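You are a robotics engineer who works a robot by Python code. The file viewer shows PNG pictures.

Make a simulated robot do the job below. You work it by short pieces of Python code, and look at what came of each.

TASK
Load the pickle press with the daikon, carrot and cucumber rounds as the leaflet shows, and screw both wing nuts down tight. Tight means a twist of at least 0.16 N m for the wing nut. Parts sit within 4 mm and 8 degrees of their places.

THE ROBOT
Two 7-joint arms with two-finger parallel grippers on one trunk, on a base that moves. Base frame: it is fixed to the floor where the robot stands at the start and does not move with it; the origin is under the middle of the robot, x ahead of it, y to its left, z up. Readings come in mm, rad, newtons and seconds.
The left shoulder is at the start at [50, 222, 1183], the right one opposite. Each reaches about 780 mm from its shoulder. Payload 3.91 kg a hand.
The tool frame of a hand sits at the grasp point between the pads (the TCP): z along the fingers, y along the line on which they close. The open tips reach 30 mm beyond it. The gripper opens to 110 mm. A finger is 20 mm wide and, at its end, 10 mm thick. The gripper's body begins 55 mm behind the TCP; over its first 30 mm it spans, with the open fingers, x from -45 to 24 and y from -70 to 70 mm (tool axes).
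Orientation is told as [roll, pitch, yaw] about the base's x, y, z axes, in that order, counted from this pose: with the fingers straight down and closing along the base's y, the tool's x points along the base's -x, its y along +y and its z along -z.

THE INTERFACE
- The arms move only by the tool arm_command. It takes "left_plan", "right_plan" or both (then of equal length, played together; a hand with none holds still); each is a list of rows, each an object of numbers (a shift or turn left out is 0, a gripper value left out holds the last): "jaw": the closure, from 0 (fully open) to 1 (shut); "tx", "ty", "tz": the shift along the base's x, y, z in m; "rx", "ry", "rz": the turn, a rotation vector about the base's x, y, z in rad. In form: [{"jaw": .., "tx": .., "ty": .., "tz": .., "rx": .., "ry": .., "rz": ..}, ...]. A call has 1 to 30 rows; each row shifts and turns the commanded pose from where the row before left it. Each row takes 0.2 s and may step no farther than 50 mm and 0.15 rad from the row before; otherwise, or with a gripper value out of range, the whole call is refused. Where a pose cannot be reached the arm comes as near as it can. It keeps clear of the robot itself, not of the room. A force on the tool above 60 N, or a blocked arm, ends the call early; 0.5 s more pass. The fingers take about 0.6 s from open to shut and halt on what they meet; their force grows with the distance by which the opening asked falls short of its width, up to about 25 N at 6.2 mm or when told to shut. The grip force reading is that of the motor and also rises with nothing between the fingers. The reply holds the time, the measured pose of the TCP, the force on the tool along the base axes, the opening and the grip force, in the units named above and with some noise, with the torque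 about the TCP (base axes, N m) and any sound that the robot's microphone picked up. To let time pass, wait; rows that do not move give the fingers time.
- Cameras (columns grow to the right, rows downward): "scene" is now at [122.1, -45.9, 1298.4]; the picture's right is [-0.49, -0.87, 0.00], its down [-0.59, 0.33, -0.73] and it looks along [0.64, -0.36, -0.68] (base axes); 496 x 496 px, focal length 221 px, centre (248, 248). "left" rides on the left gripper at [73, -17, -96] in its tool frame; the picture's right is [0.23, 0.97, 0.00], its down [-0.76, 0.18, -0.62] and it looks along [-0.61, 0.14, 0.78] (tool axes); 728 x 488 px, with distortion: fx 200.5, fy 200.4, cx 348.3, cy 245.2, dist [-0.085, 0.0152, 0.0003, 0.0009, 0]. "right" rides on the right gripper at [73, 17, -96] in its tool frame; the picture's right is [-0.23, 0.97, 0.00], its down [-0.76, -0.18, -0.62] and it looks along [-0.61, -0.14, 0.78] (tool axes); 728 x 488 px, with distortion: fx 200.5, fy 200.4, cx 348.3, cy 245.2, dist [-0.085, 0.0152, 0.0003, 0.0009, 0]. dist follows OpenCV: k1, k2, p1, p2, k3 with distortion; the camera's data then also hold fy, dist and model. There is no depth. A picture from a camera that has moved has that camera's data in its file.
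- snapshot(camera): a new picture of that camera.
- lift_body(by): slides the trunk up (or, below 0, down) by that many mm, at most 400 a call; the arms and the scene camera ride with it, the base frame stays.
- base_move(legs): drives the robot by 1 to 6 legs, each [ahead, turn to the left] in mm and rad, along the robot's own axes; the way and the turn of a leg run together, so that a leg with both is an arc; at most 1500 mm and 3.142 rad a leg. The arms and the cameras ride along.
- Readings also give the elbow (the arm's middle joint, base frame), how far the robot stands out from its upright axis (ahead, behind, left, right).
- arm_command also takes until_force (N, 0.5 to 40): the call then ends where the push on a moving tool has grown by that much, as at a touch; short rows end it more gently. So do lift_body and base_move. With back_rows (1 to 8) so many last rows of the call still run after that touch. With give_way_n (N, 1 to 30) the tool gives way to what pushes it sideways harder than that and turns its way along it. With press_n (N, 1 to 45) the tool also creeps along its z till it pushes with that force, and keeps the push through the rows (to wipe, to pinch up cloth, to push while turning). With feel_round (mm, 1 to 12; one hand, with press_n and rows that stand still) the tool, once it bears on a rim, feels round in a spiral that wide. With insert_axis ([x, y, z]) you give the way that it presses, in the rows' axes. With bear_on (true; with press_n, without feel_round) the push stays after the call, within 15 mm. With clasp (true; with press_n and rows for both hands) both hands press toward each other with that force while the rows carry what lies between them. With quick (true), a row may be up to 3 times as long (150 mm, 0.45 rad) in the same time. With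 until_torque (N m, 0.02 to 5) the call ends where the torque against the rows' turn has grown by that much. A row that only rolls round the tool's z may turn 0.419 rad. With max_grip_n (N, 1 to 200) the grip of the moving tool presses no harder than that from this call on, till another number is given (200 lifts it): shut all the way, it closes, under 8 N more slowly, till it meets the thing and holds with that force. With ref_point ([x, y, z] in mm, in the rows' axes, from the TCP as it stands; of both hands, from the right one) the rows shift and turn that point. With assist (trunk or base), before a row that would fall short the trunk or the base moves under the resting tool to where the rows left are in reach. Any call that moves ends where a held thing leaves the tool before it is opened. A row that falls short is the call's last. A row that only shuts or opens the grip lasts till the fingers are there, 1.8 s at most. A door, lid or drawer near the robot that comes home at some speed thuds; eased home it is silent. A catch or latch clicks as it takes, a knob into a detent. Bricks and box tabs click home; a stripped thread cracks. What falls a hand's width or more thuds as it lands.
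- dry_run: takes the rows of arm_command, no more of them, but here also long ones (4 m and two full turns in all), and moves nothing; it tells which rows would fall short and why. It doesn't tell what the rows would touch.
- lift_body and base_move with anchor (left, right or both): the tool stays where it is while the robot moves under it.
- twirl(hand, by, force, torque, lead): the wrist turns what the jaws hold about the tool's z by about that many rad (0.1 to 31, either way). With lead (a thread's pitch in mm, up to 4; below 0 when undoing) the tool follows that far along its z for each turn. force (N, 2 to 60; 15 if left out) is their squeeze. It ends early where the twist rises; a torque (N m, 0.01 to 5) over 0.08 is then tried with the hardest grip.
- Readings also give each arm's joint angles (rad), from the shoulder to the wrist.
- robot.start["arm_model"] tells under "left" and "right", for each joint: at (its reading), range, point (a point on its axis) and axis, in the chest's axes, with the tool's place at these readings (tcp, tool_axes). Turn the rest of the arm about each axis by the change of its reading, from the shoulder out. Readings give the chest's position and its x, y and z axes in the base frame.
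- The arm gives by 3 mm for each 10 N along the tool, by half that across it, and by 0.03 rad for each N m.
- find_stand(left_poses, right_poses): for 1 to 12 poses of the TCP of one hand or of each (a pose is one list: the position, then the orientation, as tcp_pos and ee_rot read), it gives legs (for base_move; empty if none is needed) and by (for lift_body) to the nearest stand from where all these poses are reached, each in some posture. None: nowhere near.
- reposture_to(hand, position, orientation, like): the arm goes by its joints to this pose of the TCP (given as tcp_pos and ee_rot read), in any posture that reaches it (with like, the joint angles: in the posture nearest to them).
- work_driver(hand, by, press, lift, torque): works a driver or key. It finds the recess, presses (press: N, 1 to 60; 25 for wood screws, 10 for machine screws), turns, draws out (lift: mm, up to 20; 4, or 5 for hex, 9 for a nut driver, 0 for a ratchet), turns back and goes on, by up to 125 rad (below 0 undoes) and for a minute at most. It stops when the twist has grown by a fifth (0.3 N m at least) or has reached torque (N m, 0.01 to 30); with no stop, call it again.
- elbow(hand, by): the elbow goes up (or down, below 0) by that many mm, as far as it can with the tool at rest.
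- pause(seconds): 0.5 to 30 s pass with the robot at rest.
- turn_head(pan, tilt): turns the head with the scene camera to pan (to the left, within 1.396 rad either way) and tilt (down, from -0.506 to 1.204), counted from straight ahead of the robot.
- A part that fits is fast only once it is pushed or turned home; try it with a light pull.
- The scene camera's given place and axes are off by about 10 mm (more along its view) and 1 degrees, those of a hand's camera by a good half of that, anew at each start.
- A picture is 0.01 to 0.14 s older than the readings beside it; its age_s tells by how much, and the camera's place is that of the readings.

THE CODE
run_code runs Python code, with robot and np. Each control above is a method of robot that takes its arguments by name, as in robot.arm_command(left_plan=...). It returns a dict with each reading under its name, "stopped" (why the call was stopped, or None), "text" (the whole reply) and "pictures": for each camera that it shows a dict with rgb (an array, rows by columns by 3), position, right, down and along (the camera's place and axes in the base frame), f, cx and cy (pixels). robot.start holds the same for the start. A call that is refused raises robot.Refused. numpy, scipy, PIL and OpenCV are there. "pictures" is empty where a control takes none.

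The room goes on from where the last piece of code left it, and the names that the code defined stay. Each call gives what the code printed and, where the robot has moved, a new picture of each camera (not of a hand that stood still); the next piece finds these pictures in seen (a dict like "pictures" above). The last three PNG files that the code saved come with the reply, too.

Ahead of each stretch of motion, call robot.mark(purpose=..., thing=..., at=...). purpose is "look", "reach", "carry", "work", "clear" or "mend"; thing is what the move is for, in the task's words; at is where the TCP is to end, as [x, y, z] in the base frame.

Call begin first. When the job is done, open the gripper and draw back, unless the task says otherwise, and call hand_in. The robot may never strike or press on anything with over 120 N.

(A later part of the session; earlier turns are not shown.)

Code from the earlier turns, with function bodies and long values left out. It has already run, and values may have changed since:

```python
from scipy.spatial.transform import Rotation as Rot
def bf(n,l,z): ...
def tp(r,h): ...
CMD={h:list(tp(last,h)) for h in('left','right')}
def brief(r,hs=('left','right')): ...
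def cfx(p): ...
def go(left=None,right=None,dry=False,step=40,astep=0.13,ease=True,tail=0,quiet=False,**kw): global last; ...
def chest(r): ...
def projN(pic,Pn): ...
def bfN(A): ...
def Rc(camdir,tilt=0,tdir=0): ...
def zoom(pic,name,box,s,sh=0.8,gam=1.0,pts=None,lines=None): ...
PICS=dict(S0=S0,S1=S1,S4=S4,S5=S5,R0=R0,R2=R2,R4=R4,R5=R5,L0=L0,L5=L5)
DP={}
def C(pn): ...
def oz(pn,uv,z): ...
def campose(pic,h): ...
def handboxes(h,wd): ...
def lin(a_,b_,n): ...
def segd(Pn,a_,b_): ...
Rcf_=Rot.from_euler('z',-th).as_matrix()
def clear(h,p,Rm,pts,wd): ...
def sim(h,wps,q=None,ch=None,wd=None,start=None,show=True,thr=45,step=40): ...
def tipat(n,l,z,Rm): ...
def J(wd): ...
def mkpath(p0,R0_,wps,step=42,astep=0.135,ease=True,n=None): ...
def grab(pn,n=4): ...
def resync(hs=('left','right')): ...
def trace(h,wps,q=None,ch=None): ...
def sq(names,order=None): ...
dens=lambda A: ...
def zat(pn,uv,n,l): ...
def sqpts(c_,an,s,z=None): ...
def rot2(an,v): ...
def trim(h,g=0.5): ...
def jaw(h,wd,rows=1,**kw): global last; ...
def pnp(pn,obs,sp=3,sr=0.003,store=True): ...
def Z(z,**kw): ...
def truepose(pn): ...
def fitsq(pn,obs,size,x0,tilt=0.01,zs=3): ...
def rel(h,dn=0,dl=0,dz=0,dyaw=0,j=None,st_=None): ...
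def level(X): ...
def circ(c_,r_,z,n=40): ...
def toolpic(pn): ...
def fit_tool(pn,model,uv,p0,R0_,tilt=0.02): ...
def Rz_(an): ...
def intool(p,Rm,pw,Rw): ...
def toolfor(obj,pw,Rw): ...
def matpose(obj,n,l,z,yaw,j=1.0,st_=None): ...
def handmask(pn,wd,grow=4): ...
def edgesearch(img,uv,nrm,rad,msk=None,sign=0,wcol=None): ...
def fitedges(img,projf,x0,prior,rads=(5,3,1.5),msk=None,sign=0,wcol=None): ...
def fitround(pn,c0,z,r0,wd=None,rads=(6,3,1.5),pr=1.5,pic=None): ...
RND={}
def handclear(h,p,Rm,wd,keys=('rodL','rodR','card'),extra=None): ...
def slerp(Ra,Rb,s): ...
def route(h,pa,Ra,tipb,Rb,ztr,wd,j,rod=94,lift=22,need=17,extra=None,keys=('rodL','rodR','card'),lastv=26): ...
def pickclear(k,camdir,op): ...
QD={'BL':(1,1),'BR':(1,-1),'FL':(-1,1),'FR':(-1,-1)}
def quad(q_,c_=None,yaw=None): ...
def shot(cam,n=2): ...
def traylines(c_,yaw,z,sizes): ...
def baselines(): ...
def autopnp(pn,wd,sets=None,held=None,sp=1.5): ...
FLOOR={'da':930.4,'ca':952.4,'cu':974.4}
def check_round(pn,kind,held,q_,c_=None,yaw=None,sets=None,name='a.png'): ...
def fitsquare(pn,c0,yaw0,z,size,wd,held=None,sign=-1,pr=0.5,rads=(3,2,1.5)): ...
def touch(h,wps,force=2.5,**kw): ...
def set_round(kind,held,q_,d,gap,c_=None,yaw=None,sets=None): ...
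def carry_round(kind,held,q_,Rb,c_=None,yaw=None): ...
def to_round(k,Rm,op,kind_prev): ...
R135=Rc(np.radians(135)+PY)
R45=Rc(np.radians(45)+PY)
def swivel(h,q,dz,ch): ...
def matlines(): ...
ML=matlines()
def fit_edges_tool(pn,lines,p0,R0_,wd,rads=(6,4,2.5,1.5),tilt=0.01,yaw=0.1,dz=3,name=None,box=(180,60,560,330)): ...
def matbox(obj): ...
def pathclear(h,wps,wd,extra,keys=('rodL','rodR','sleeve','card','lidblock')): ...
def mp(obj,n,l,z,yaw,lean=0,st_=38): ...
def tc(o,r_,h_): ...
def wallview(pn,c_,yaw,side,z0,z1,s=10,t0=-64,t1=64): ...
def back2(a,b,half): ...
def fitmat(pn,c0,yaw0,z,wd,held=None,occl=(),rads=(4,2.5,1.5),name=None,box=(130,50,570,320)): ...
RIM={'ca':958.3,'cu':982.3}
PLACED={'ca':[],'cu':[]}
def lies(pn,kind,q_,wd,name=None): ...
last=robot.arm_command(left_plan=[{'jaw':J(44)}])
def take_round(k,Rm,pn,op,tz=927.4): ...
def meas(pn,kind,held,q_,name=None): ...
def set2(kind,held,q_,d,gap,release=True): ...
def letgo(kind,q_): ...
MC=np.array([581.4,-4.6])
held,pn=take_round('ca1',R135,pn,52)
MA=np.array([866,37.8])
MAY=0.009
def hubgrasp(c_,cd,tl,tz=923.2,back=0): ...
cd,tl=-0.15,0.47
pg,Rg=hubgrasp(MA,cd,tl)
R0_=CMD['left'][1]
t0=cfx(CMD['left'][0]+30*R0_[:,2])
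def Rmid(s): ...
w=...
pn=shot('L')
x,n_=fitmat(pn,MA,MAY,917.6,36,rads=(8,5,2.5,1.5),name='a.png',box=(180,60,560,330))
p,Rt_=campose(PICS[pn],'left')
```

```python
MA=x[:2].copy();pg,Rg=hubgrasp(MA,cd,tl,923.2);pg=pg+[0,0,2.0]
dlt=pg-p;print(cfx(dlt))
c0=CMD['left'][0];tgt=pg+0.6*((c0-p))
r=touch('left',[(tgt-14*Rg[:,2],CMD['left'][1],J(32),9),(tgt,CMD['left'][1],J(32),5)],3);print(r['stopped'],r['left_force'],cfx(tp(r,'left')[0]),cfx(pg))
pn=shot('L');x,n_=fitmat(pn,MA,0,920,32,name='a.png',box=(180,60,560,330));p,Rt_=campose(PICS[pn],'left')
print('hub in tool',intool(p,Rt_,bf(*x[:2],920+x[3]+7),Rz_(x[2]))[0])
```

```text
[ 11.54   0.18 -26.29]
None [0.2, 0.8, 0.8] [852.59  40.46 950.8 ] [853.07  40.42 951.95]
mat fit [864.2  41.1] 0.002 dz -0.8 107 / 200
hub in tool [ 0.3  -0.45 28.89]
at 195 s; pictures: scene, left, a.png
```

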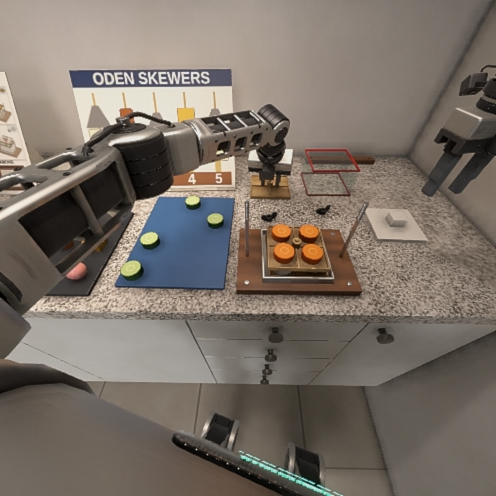

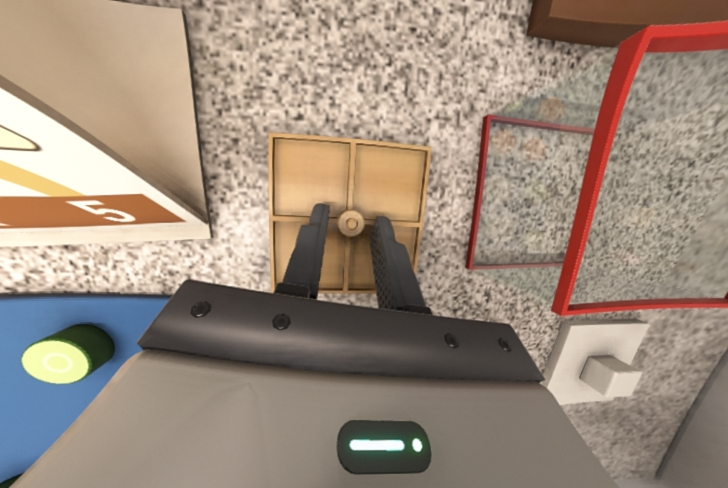

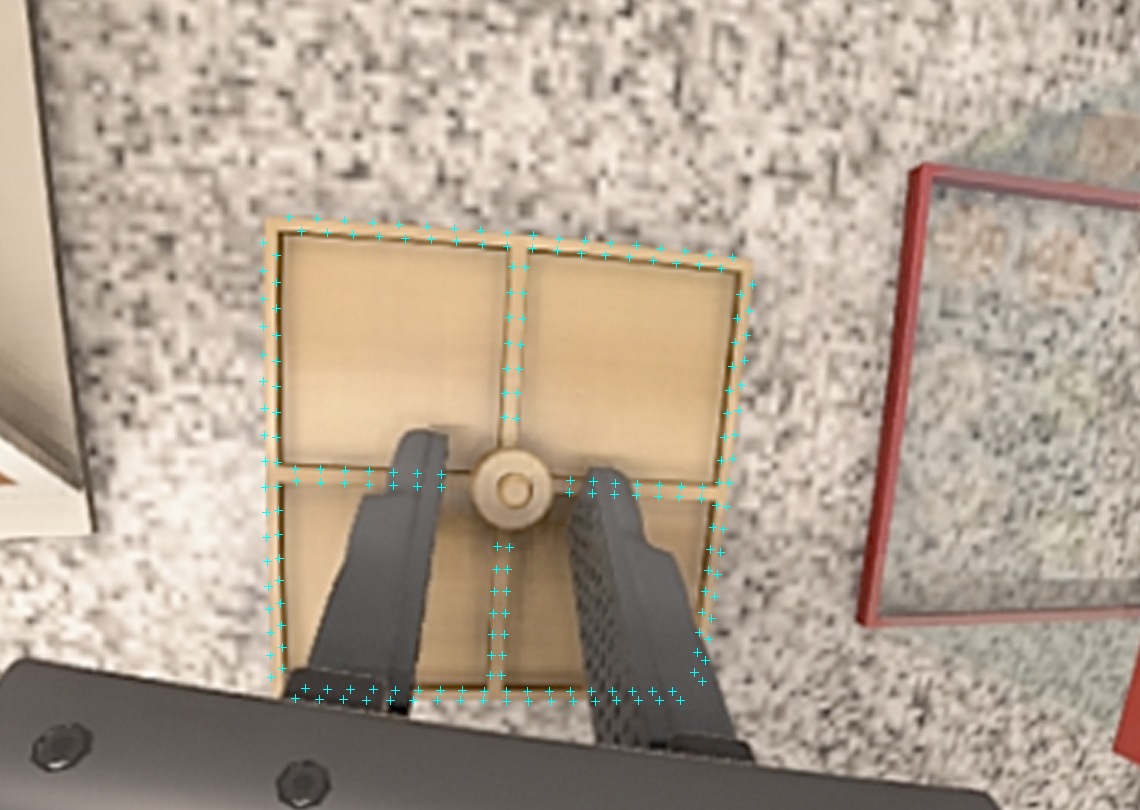

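```python
MAt=intool(p,Rt_,bf(*x[:2],920+x[3]),Rz_(x[2]))
last=robot.arm_command(left_plan=[{'jaw':1.0}],max_grip_n=200);brief(last,['left'])
pn=shot('L');MAt=fit_edges_tool(pn,ML,*MAt,last['left_grip_width'],name='a.png');print(MAt)
cur=CMD['left'];print('mat now',cfx(cur[0]+cur[1]@MAt[0]), Rot.from_matrix(Rcf_@cur[1]@MAt[1]).as_rotvec())
wm=[mp(MAt,862,40,945,0.0,0,18),mp(MAt,835,34,985,0.003),mp(MAt,760,14,1008,0.008),mp(MAt,670,-3,1010,0.01),mp(MAt,605,-5,1004,0.01),mp(MAt,581.6,-4.8,993,0.01,0,22)]
print(pathclear('left',wm,16.6,matbox(MAt)));sim('left',wm,thr=45);d=go(left=wm,dry=True)
```

```text
left cf [851.6  41.3 951.4] rpy [0.002, 0.466, 2.991] F [-0.5, 0.3, 0.1] T [0.02, 0.02, 0.0] w 17.0 gf 25.4 q [1.442, 0.211, -1.541, 0.73, 1.183, -1.112, -2.421] elb [ 552.  242. 1147.]
t 195.2 chestz 1185.7 stopped None ["left joints allow a turn about the tool's z of: [0.524, -5.585]", 'stops so far: 1']
edge fit d [-0.45 -0.14  0.37] [ 0.01  0.33 -0.05] 111 / 200 in tool [-3.07 -0.24 34.62]
(array([-3.07, -0.24, 34.62]), array([[ 0.88, -0.13,  0.46],
       [-0.15, -0.99, -0.  ],
       [ 0.45, -0.07, -0.89]]))
mat now [865.47  39.29 919.73] [-0.  0.  0.]
27.2
left 12 rows; q [ 1.55  0.36 -1.52  2.    1.11 -1.69 -1.42] elb [ 557.  288. 1182.] maxerr 0.0 {'rodL': (27, 'body', 8)}
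12 rows: every row is in reach
at 195 s; pictures: scene, left, a.png
```

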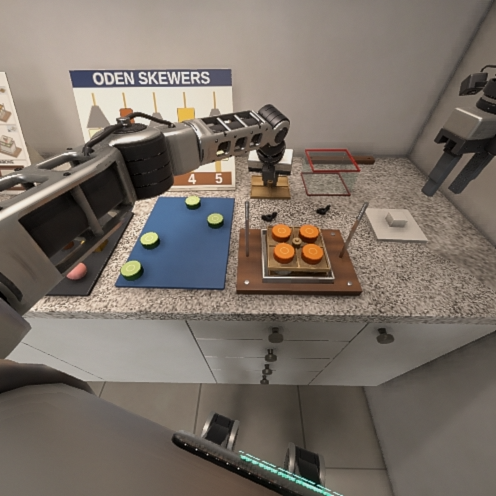

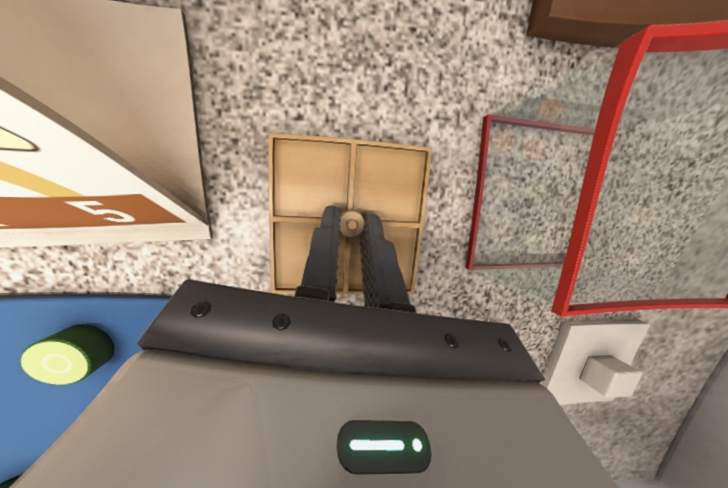

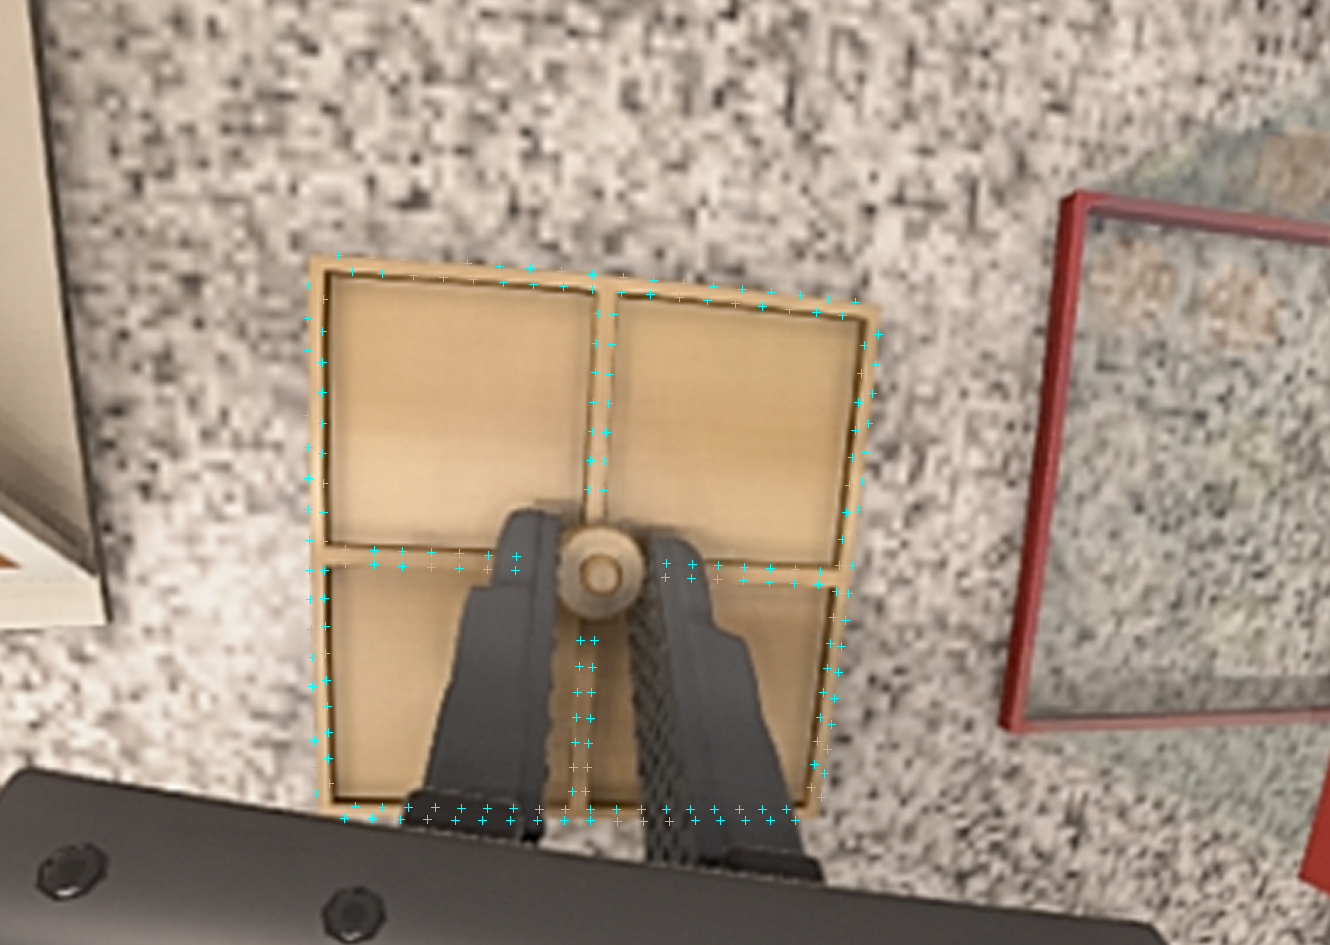

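```python
robot.mark(purpose='carry',thing='third mat',at=[float(v) for v in mp(MAt,581.6,-4.8,982.5,0.01)[0]])
pr0=shot('R')
r=go(left=wm,tail=2);trim('left',0.0)
pn=shot('L');pr1=shot('R');ps=shot('S');print(pr0,pn,pr1,ps)
z=zoom(PICS[pn],'a.png',(170,60,530,330),3.5,gam=0.7)
zr=zoom(PICS[pr1],'b.png',(60,120,290,290),5.5,gam=0.7)
zr0=zoom(PICS[pr0],'c.png',(60,120,290,290),5.5,gam=0.7)
```

```text
left cf [ 567.9   -2.1 1023.1] rpy [-0.001, 0.471, 3.0] F [0.3, 0.0, -0.3] T [0.01, 0.02, 0.0] w 17.0 gf 24.7 q [1.611, 0.368, -1.59, 1.995, 1.14, -1.634, -1.401] elb [ 556.  287. 1197.]
t 198.1 chestz 1185.2 stopped None ["left joints allow a turn about the tool's z of: [1.745, -4.538]", 'stops so far: 1']
trim left [-0.9  0.9 -1.2] [-0.    0.11 -0.01]
R90 L91 R92 S93
at 198 s; pictures: scene, left, a.png, b.png, c.png
```

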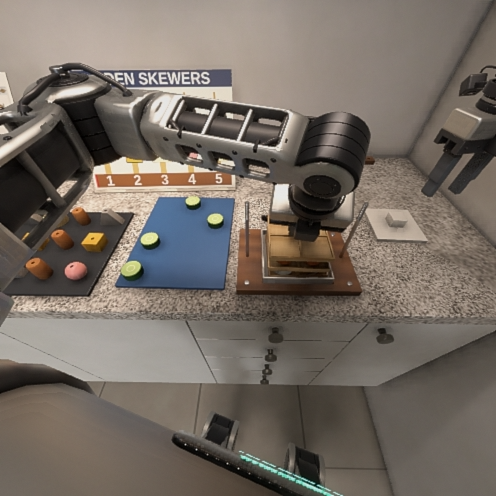

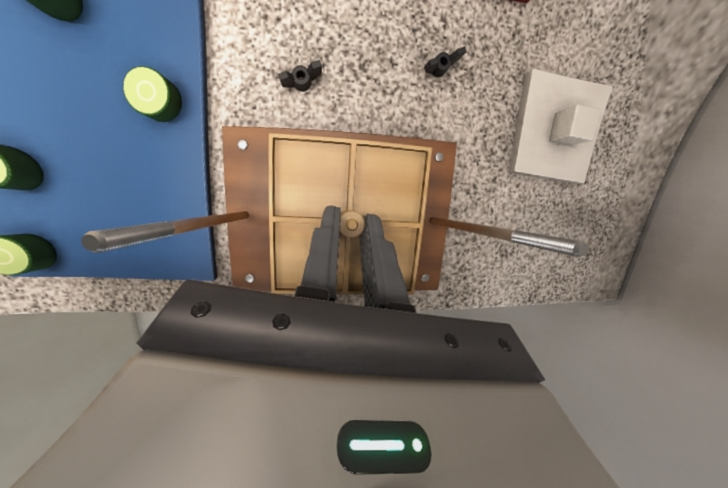

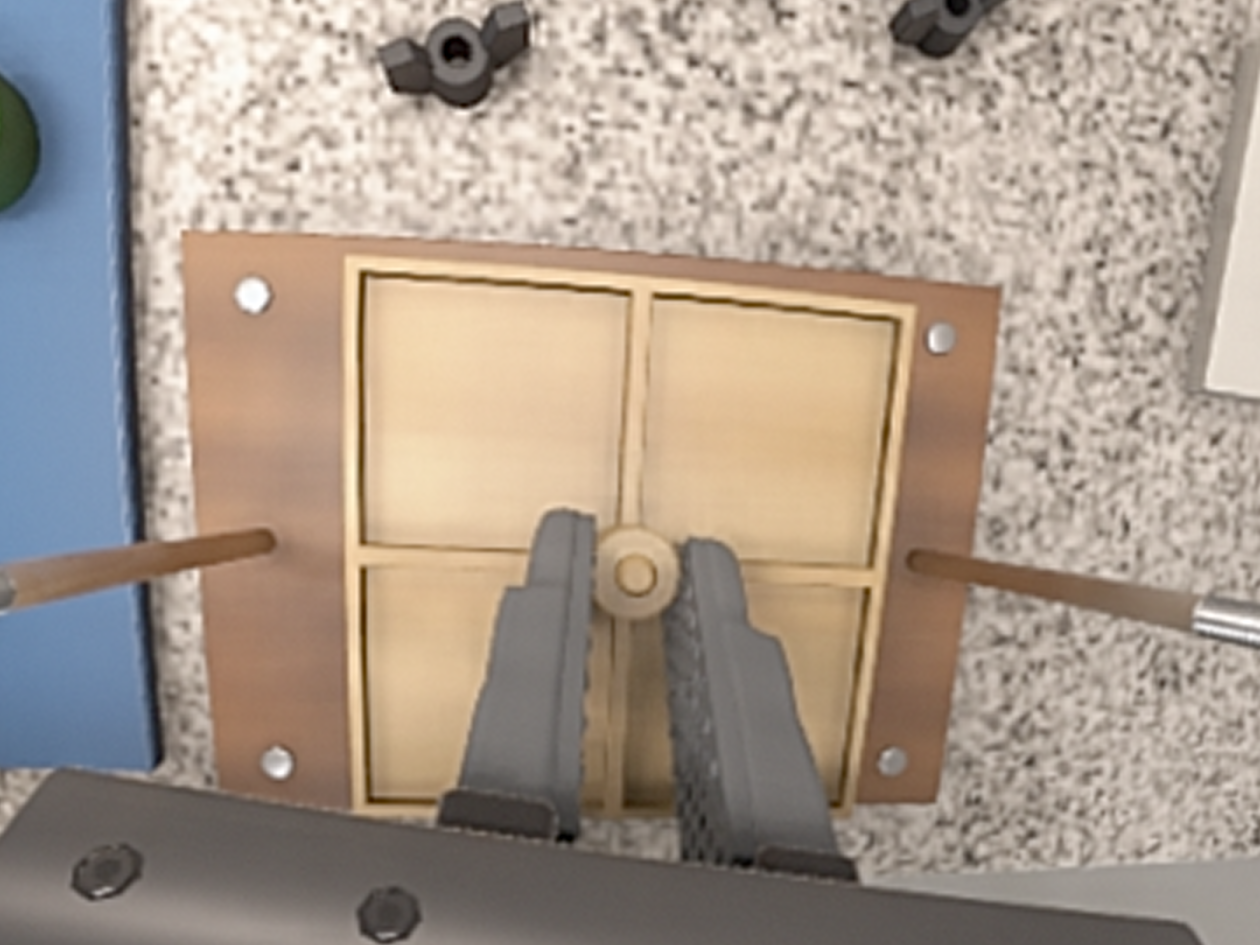

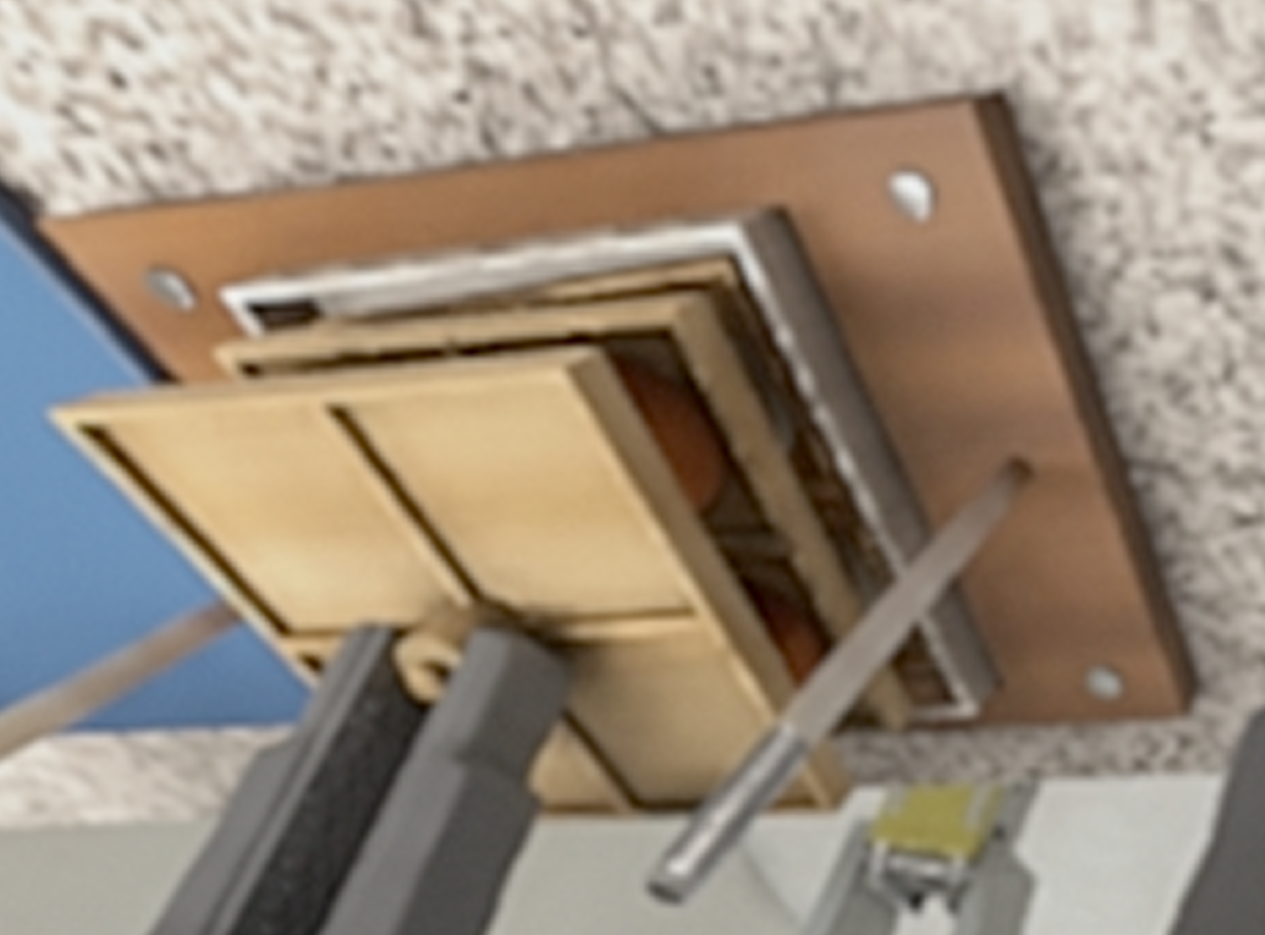

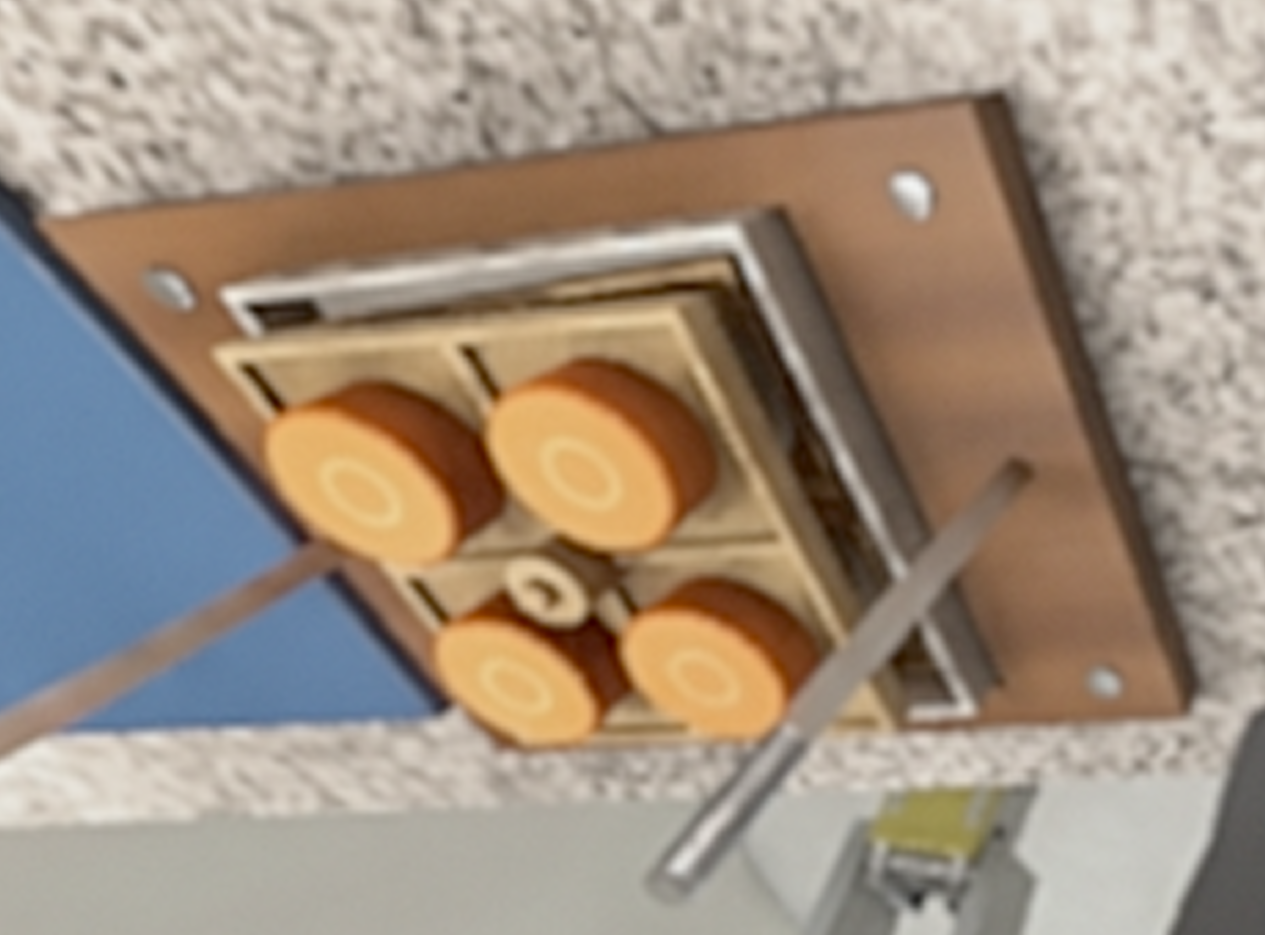

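```python
pnp(pn,Z(z,sBL=(253,294),sBR=(940,337),sFL=(277,762),sFR=(892,760),bBL=(182,230),bBR=(1002,287),bFR=(935,801)))
MAt=fit_edges_tool(pn,ML,*MAt,17)
p,Rm=truepose(pn);print('mat3 (L)',cfx(p+Rm@MAt[0]).round(2),Rot.from_matrix(Rcf_@Rm@MAt[1]).as_rotvec().round(3))
z79=lambda x,y:(130+x/3,50+y/3)
pnp('L79',Z(z79,sFR=(262,271),sBL=(1081,310),bFR=(183,262),bBL=(1151,325)),sr=0.002,store=False)
x2,_=fitmat('L79',MC,0.002,958.3,40,(held,20,18),[(quad(k,MC,0),20,955,973) for k in('BL','FR')])
for k,zz in((pr0,zr0),(pr1,zr)):
    pnp(k,Z(zz,sBL=(171,289),sBR=(912,193),sFR=(1105,681),bBL=(38,221),bBR=(974,97),bFR=(1180,712)),store=False)
xa,_=fitmat(pr0,MC,0.002,958.3,45,None,[(quad(k,MC,0),20,955,973) for k in QD])
print('carrots',[(k,(fitround(pr0,quad(k,MC,0.002),958.3+xa[3]+14.6,19.4,45)[0][:2]-quad(k,xa[:2],xa[2])).round(1)) for k in QD])
xb,_=fitmat(pr1,MC,0.01,993,45,None,[],name='b.png',box=(60,120,290,290))
```

```text
L91 dp [ 0.22 -0.79 -2.22] [ 0.08  0.05 -0.  ] res {'sBL': 0.3, 'sBR': 0.2, 'sFL': 0.2, 'sFR': 0.2, 'bBL': 0.1, 'bBR': 0.6, 'bFR': 0.1}
edge fit d [ 0.01 -0.02 -0.2 ] [-0.07 -0.06  0.02] 144 / 200 in tool [-3.15 -0.22 34.8 ]
mat3 (L) [580.6   -4.73 990.28] [-0.    0.    0.01]
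L79 dp [-0.93  0.9  -0.03] [-0.03  0.03  0.02] res {'sFR': 0.5, 'sBL': 0.5, 'bFR': 0.5, 'bBL': 0.5}
mat fit [581.1  -4.9] 0.002 dz 0.1 122 / 200
R90 dp [-0.33  0.25  1.82] [-0.27  0.   -0.14] res {'sBL': 0.5, 'sBR': 0.2, 'sFR': 0.2, 'bBL': 0.6, 'bBR': 0.8, 'bFR': 1.6}
R92 dp [-0.39  0.34  1.82] [-0.27  0.   -0.14] res {'sBL': 0.5, 'sBR': 0.2, 'sFR': 0.2, 'bBL': 0.6, 'bBR': 0.8, 'bFR': 1.6}
mat fit [579.9  -2.6] -0.001 dz 0.7 74 / 200
carrots [('BL', array([ 0.4, -0.5])), ('BR', array([ 1.6, -0.9])), ('FL', array([ 2.4, -2.5])), ('FR', array([2.6, 0.5]))]
mat fit [580.   -3.5] 0.01 dz -1.5 89 / 200
at 198 s; pictures: b.png
```

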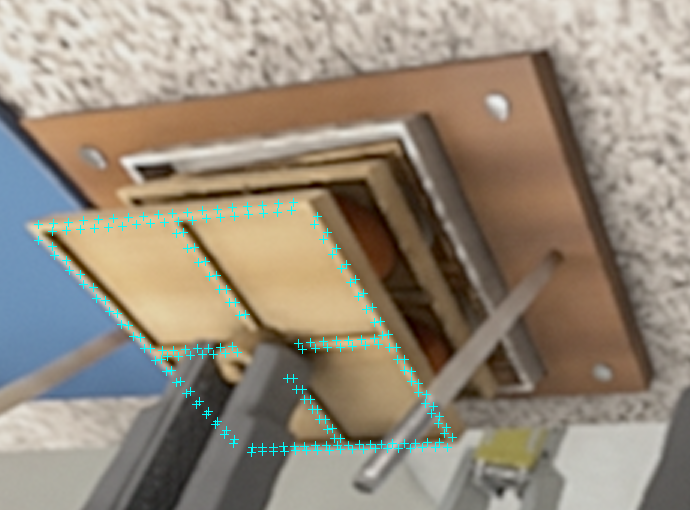

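```python
for zt in(973.0,974.0):
    print(zt,{k:(oz(pr0,zr0(*u),zt)[:2]-quad(k,xa[:2],xa[2])).round(1) for k,u in dict(BL=(364,492),BR=(582,474),FL=(515,686),FR=(705,679)).items()},'hub',(oz(pr0,zr0(546,592),zt)[:2]-xa[:2]).round(1))
print('L79',{k:(oz('L79',z79(*u),973.0)[:2]-quad(k,x2[:2],x2[2])).round(1) for k,u in dict(FR=(524,283),BL=(861,371)).items()},'hub',oz('L79',z79(693,320),973)[:2]-x2[:2])
```

```text
973.0 {'BL': array([ 0.1, -0.1]), 'BR': array([ 0.7, -0.3]), 'FL': array([ 1.4, -1.2]), 'FR': array([1.2, 1. ])} hub [ 0.  -0.3]
974.0 {'BL': array([ 0.5, -1.5]), 'BR': array([ 1.2, -1.4]), 'FL': array([ 2.1, -2.5]), 'FR': array([ 1.9, -0.1])} hub [ 0.6 -1.5]
L79 {'FR': array([1.5, 1.1]), 'BL': array([-0.1,  0.7])} hub [-1.45  0.31]
at 198 s; pictures: none, as the robot has not moved
```

```python
z0=CMD['left'][0][2]
r=touch('left',[rel('left',0.3,0.1,-3,0.002,None,4),rel('left',0.3,0.1,-12,0.002,None,4)],3)
print('sank',z0-CMD['left'][0][2],r['left_force'],bool(r['stopped']))
pn=shot('L');pr1=shot('R');z=zoom(PICS[pn],'a.png',(170,60,530,330),3.5,gam=0.7)
DP[pr1]=DP['R92'];xb,_=fitmat(pr1,xa[:2],0.01,983,45,None,[]);zr=zoom(PICS[pr1],'b.png',(60,120,290,290),5.5,gam=0.7)
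```

```text
sank 8.565929557952018 [-0.1, -0.1, 0.0] True
mat fit [579.7  -3.7] 0.006 dz 0.6 85 / 200
at 199 s; pictures: scene, left, a.png, b.png
```

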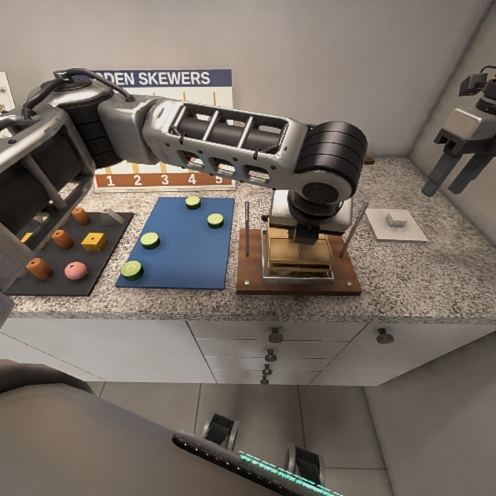

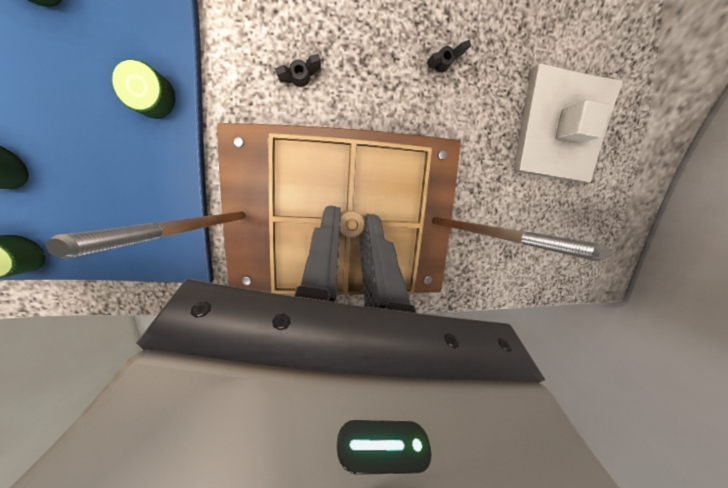

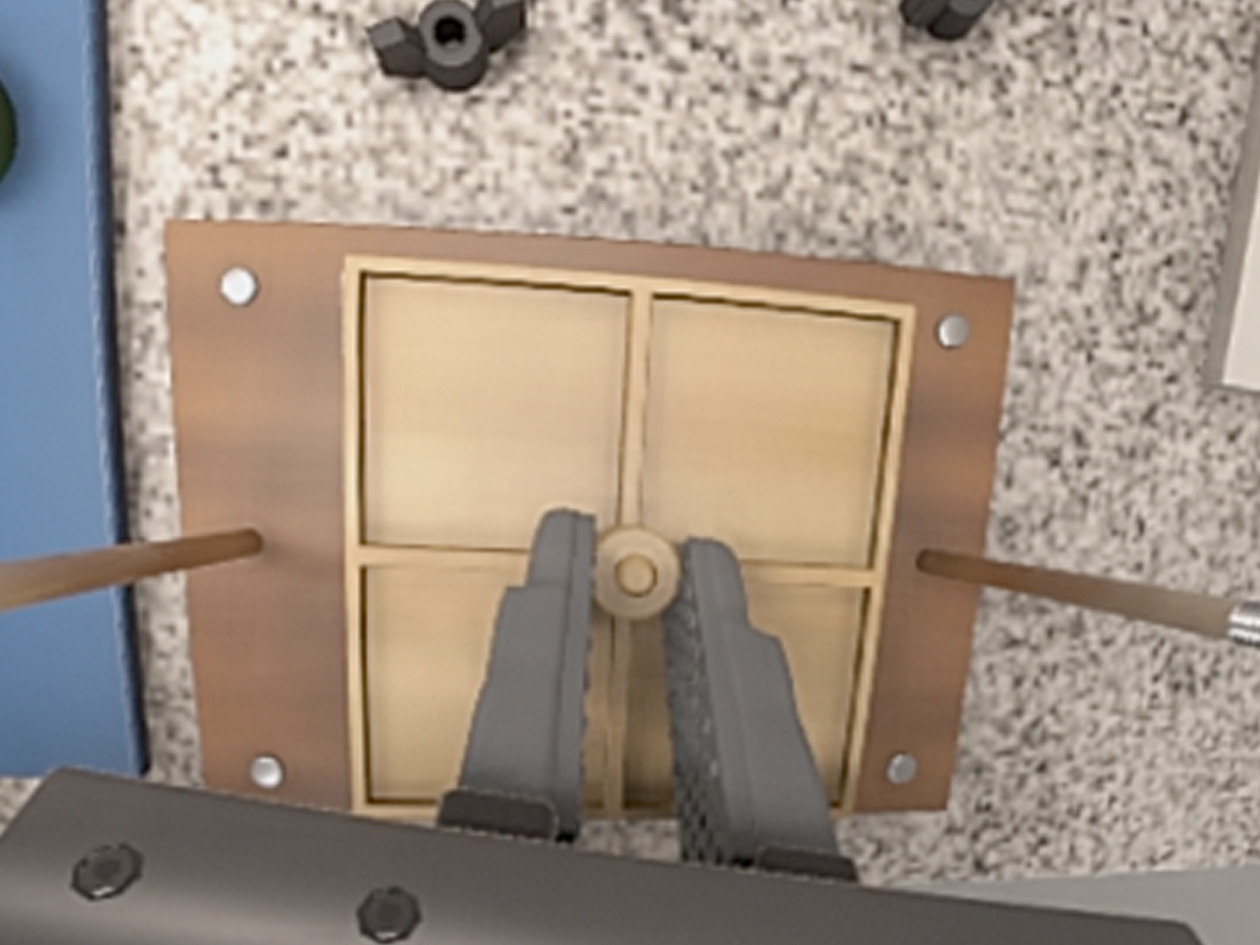

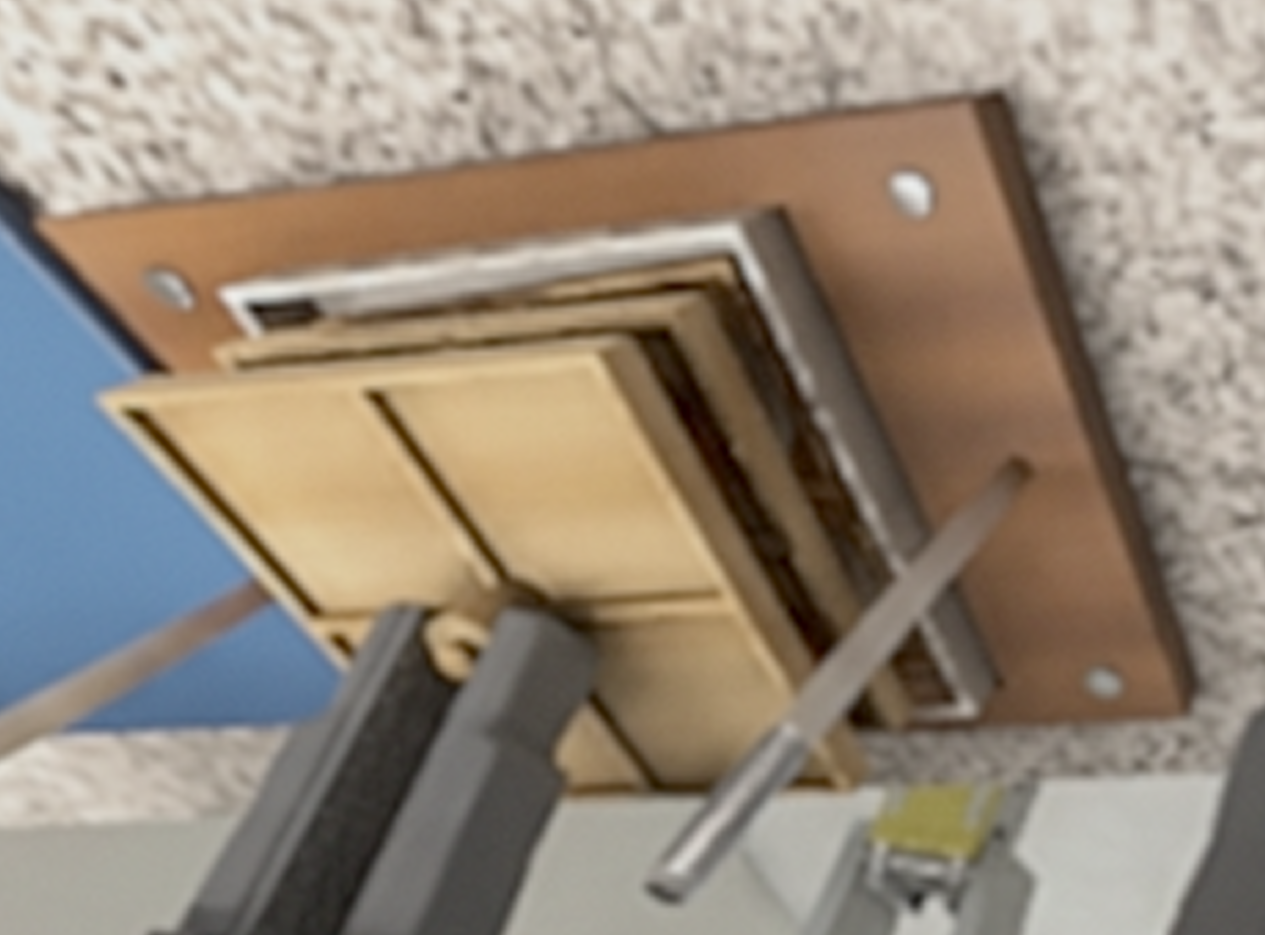

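```python
print({k:[pickclear(k,np.radians(a),52) for a in (45,135)] for k in RND})
robot.mark(purpose='clear',thing='third mat',at=(CMD['left'][0]+[0,0,22]).tolist())
last=robot.arm_command(left_plan=[{'jaw':J(26)}])
pn=shot('L');x,_=fitmat(pn,MC,0.01,983.5,26)
MC=np.array([581.2,-4.9]);MYAW=0.01;RIM['cu']=982.4;FLOOR['cu']=979.0
pn=to_round('cu3',R45,52,'cu')
held,pn=take_round('cu3',R45,pn,52)
pn,tipz=carry_round('cu',held,'BL',R45,MC,MYAW)
def meas(pn,kind,held,q_,name=None):
    x,n_=fitmat(pn,MC,MYAW,RIM[kind]+1.5,40,(held,20,18),[(quad(k,MC,MYAW),20,FLOOR[kind],FLOOR[kind]+19) for k in PLACED[kind]],rads=(5,3,1.5),name=name)
    assert n_>30,'poor mat fit'
    p,Rt_=truepose(pn);now=cfx(p+Rt_@held);d=quad(q_,x[:2],x[2])-now[:2];gap=now[2]-18-(RIM[kind]+1.5+x[3]-3.4)
    print('shift',d.round(1),'gap',round(gap,1));return d,gap
d,gap=meas(pn,'cu',held,'BL','b.png')
```

```text
{'cu1': [(np.float64(28.1), np.float64(162.5)), (np.float64(35.7), np.float64(167.6))], 'cu2': [(np.float64(28.1), np.float64(152.9)), (np.float64(35.7), np.float64(149.4))], 'cu3': [(np.float64(72.7), np.float64(86.3)), (np.float64(40.2), np.float64(74.3))], 'cu4': [(np.float64(72.7), np.float64(55.6)), (np.float64(40.2), np.float64(44.8))]}
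mat fit [581.4  -4.3] 0.018 dz 1.7 143 / 200
route (515, 20, 65) len 359 min clear 30.2 ends 36.9
left 15 rows; q [ 1.52  0.82 -1.55  1.59  1.54 -1.56 -1.28] elb [ 522.  418. 1175.] maxerr 0.0 {}
15 rows: every row is in reach
trim left [-1.1 -0.7 -1.2] [ 0.11 -0.06  0.02]
cu3 seen [684.7 178.9  18.8] 72 offset [1.8 1.1]
held [-0.8 -0.2 19.8] 40 18.6 w 37.7 7.4
route (640, 20, 20) len 177 min clear 24.7 ends 28.4
left 9 rows; q [ 1.61  0.42 -1.5   1.6   1.61 -1.66 -0.88] elb [ 555.  306. 1203.] maxerr 0.0 {'rodL': (28, 'body', 8)}
9 rows: every row is in reach
trim left [ 0.3 -0.3  1.2] [ 0.15 -0.03  0.05]
mat fit [580.3  -5.7] 0.016 dz 1.3 61 / 200
shift [-0.5 -0.1] gap 22.3
at 208 s; pictures: scene, left, b.png
```

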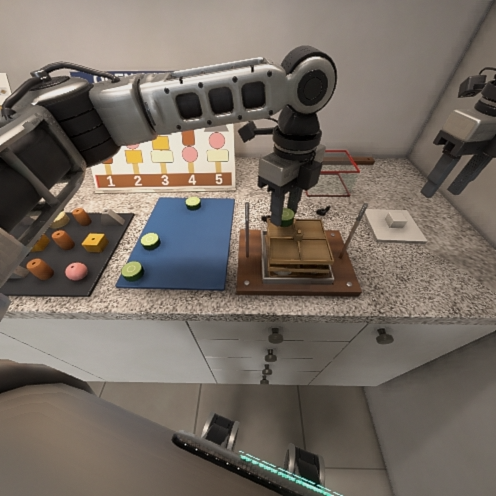

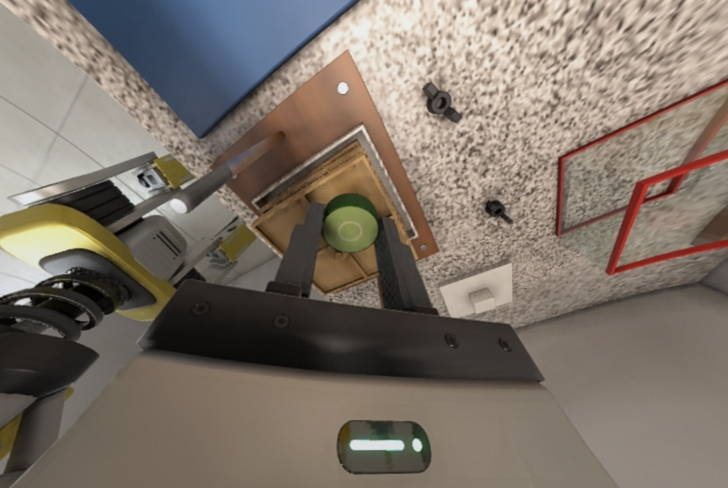

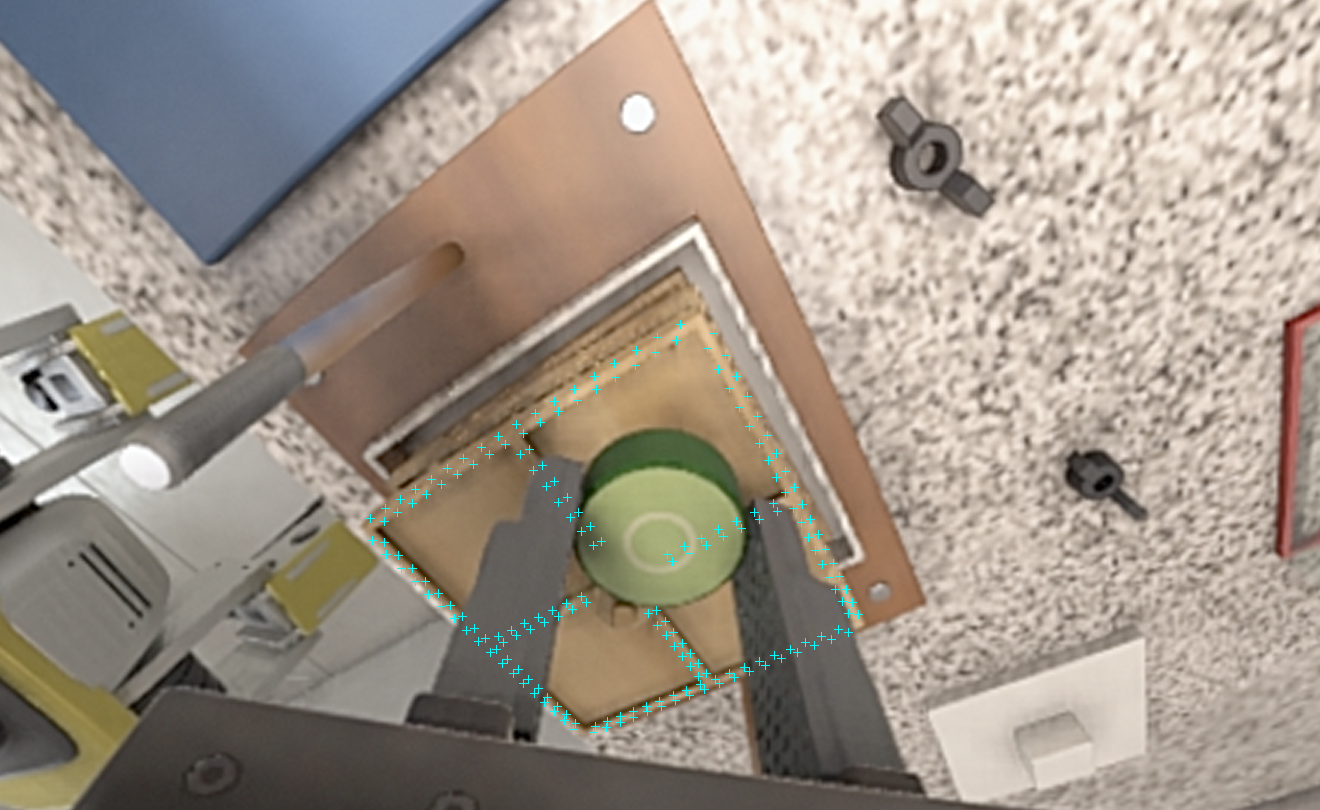

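```python
MYAW=0.016
def lies(pn,kind,q_,wd,name=None):
    x,n_=fitmat(pn,MC,MYAW,RIM[kind]+1.5,wd,None,[(quad(k,MC,MYAW),21,FLOOR[kind],FLOOR[kind]+19) for k in PLACED[kind]])
    zt=RIM[kind]+1.5+x[3]-3.4+18;tg=quad(q_,x[:2],x[2]);y,m=fitround(pn,tg,zt,19.0,wd);print(q_,'lies off by',(y[:2]-tg).round(1),'r',round(y[2],1),m)
    if name: zoom(PICS[pn],name,(260,130,460,300),5,gam=0.7,lines=[projN(C(pn),bfN(circ(y,y[2],zt))),projN(C(pn),bfN(circ(tg,3,zt)))])
    return y[:2]-tg
pr,e=set2('cu',held,'BL',d*0.6,gap)
assert np.linalg.norm(e)<2.5
w=route('left',*CMD['left'],np.r_[RND['cu4'],952],R45,FLOOR['cu']+42,52,J(52));print([cfx(x[0]).round(0) for x in w])
```

```text
sank 23.0 of 22.3 F [-0.2, -0.3, 0.6] stopped True
mat fit [580.2  -5.6] 0.015 dz -0.4 44 / 200
shift [ 0.1 -0.3] gap -0.7
mat fit [580.1  -5.7] 0.014 dz -0.4 43 / 200
BL lies off by [0.1 0.8] r 18.5 58
route (655, 20, 20) len 276 min clear 20.7 ends 12.0
[array([ 610.,   24., 1039.]), array([ 655.,   74., 1051.]), array([ 655.,  114., 1051.]), array([ 730.,  216., 1047.]), array([754., 250., 982.])]
at 211 s; pictures: scene, left, a.png
```

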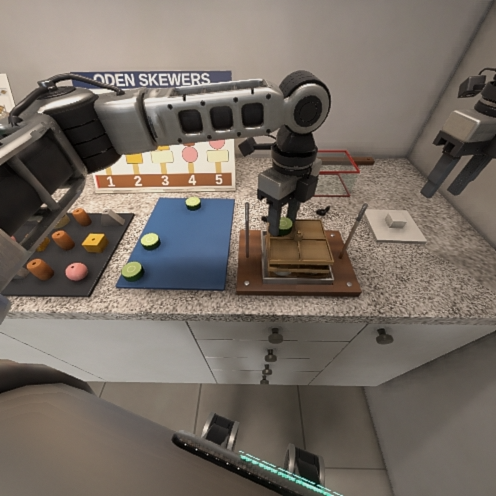

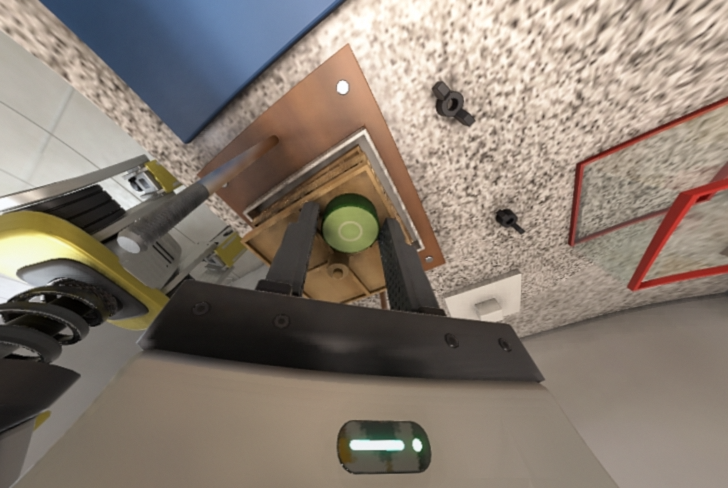

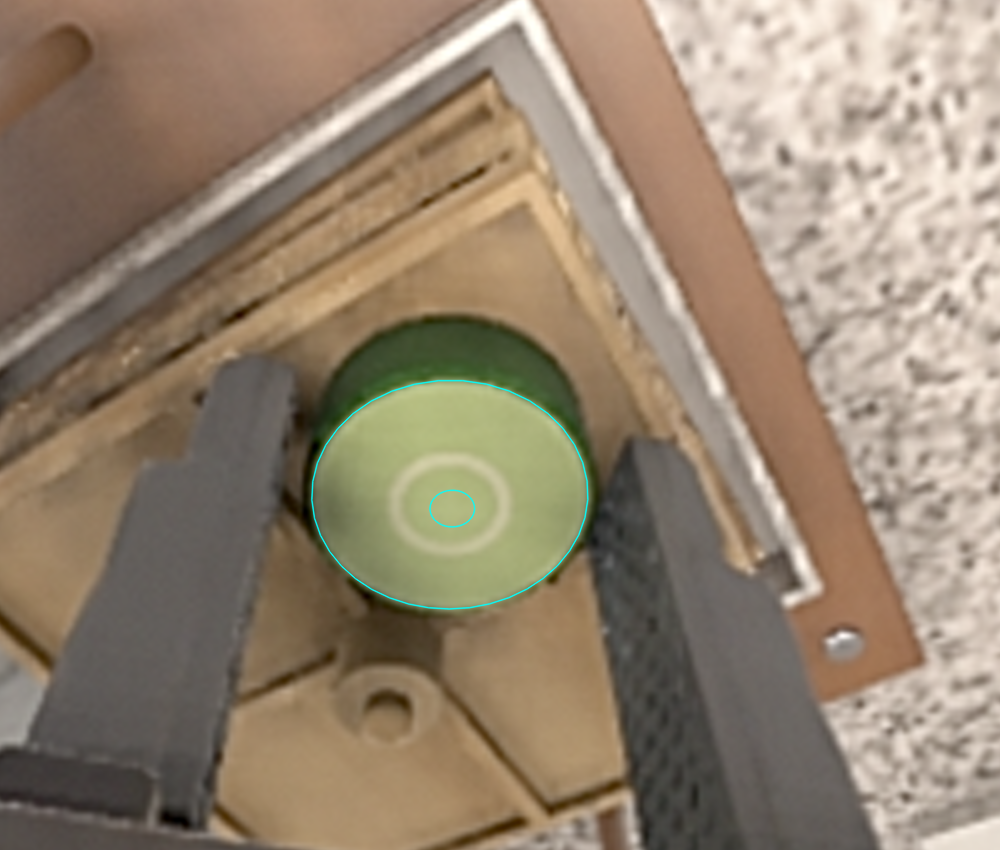

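```python
pn=to_round('cu4',R45,52,'cu')
held,pn=take_round('cu4',R45,pn,52)
pn,tipz=carry_round('cu',held,'FR',R45,MC,MYAW)
d,gap=meas(pn,'cu',held,'FR','b.png')
assert np.linalg.norm(d)<5 and 17<gap<28
pr,e=set2('cu',held,'FR',d*0.6,gap)
w=route('left',*CMD['left'],np.r_[RND['cu2'],952],R135,FLOOR['cu']+42,52,J(52));print([cfx(x[0]).round(0) for x in w])
```

```text
route (655, 20, 20) len 276 min clear 20.7 ends 12.0
left 12 rows; q [ 1.49  0.83 -1.5   1.26  1.52 -1.57 -1.63] elb [ 521.  419. 1175.] maxerr 0.0 {'rodL': (21, 'body', 0)}
12 rows: every row is in reach
trim left [2.4 1.  2. ] [0.03 0.03 0.05]
cu4 seen [755.8 250.1  18.7] 72 offset [-0.8 -0.6]
held [-0.4 -0.1 21.8] 42 18.6 w 37.7 7.5
route (640, 20, 20) len 355 min clear 25.0 ends 29.6
left 13 rows; q [ 1.62  0.25 -1.5   1.63  1.62 -1.66 -0.68] elb [ 555.  254. 1206.] maxerr 0.0 {}
13 rows: every row is in reach
trim left [ 0.8 -0.8  0.1] [-0.03  0.05  0.13]
mat fit [581.6  -5.6] 0.019 dz -0.4 156 / 200
shift [0.2 0. ] gap 22.3
sank 21.9 of 22.3 F [-0.9, 0.1, 0.1] stopped True
mat fit [581.4  -6. ] 0.018 dz 0.1 141 / 200
shift [ 1.4 -0.8] gap -0.4
mat fit [581.4  -6. ] 0.019 dz 0.2 139 / 200
FR lies off by [-1.3  1.2] r 18.5 58
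route (515, 45, 45) len 383 min clear 22.3 ends 11.9
[array([ 554.,  -34., 1042.]), array([ 515.,   49., 1051.]), array([ 515.,  139., 1051.]), array([ 586.,  273., 1047.]), array([610., 317., 982.])]
at 221 s; pictures: scene, left, b.png, a.png
```

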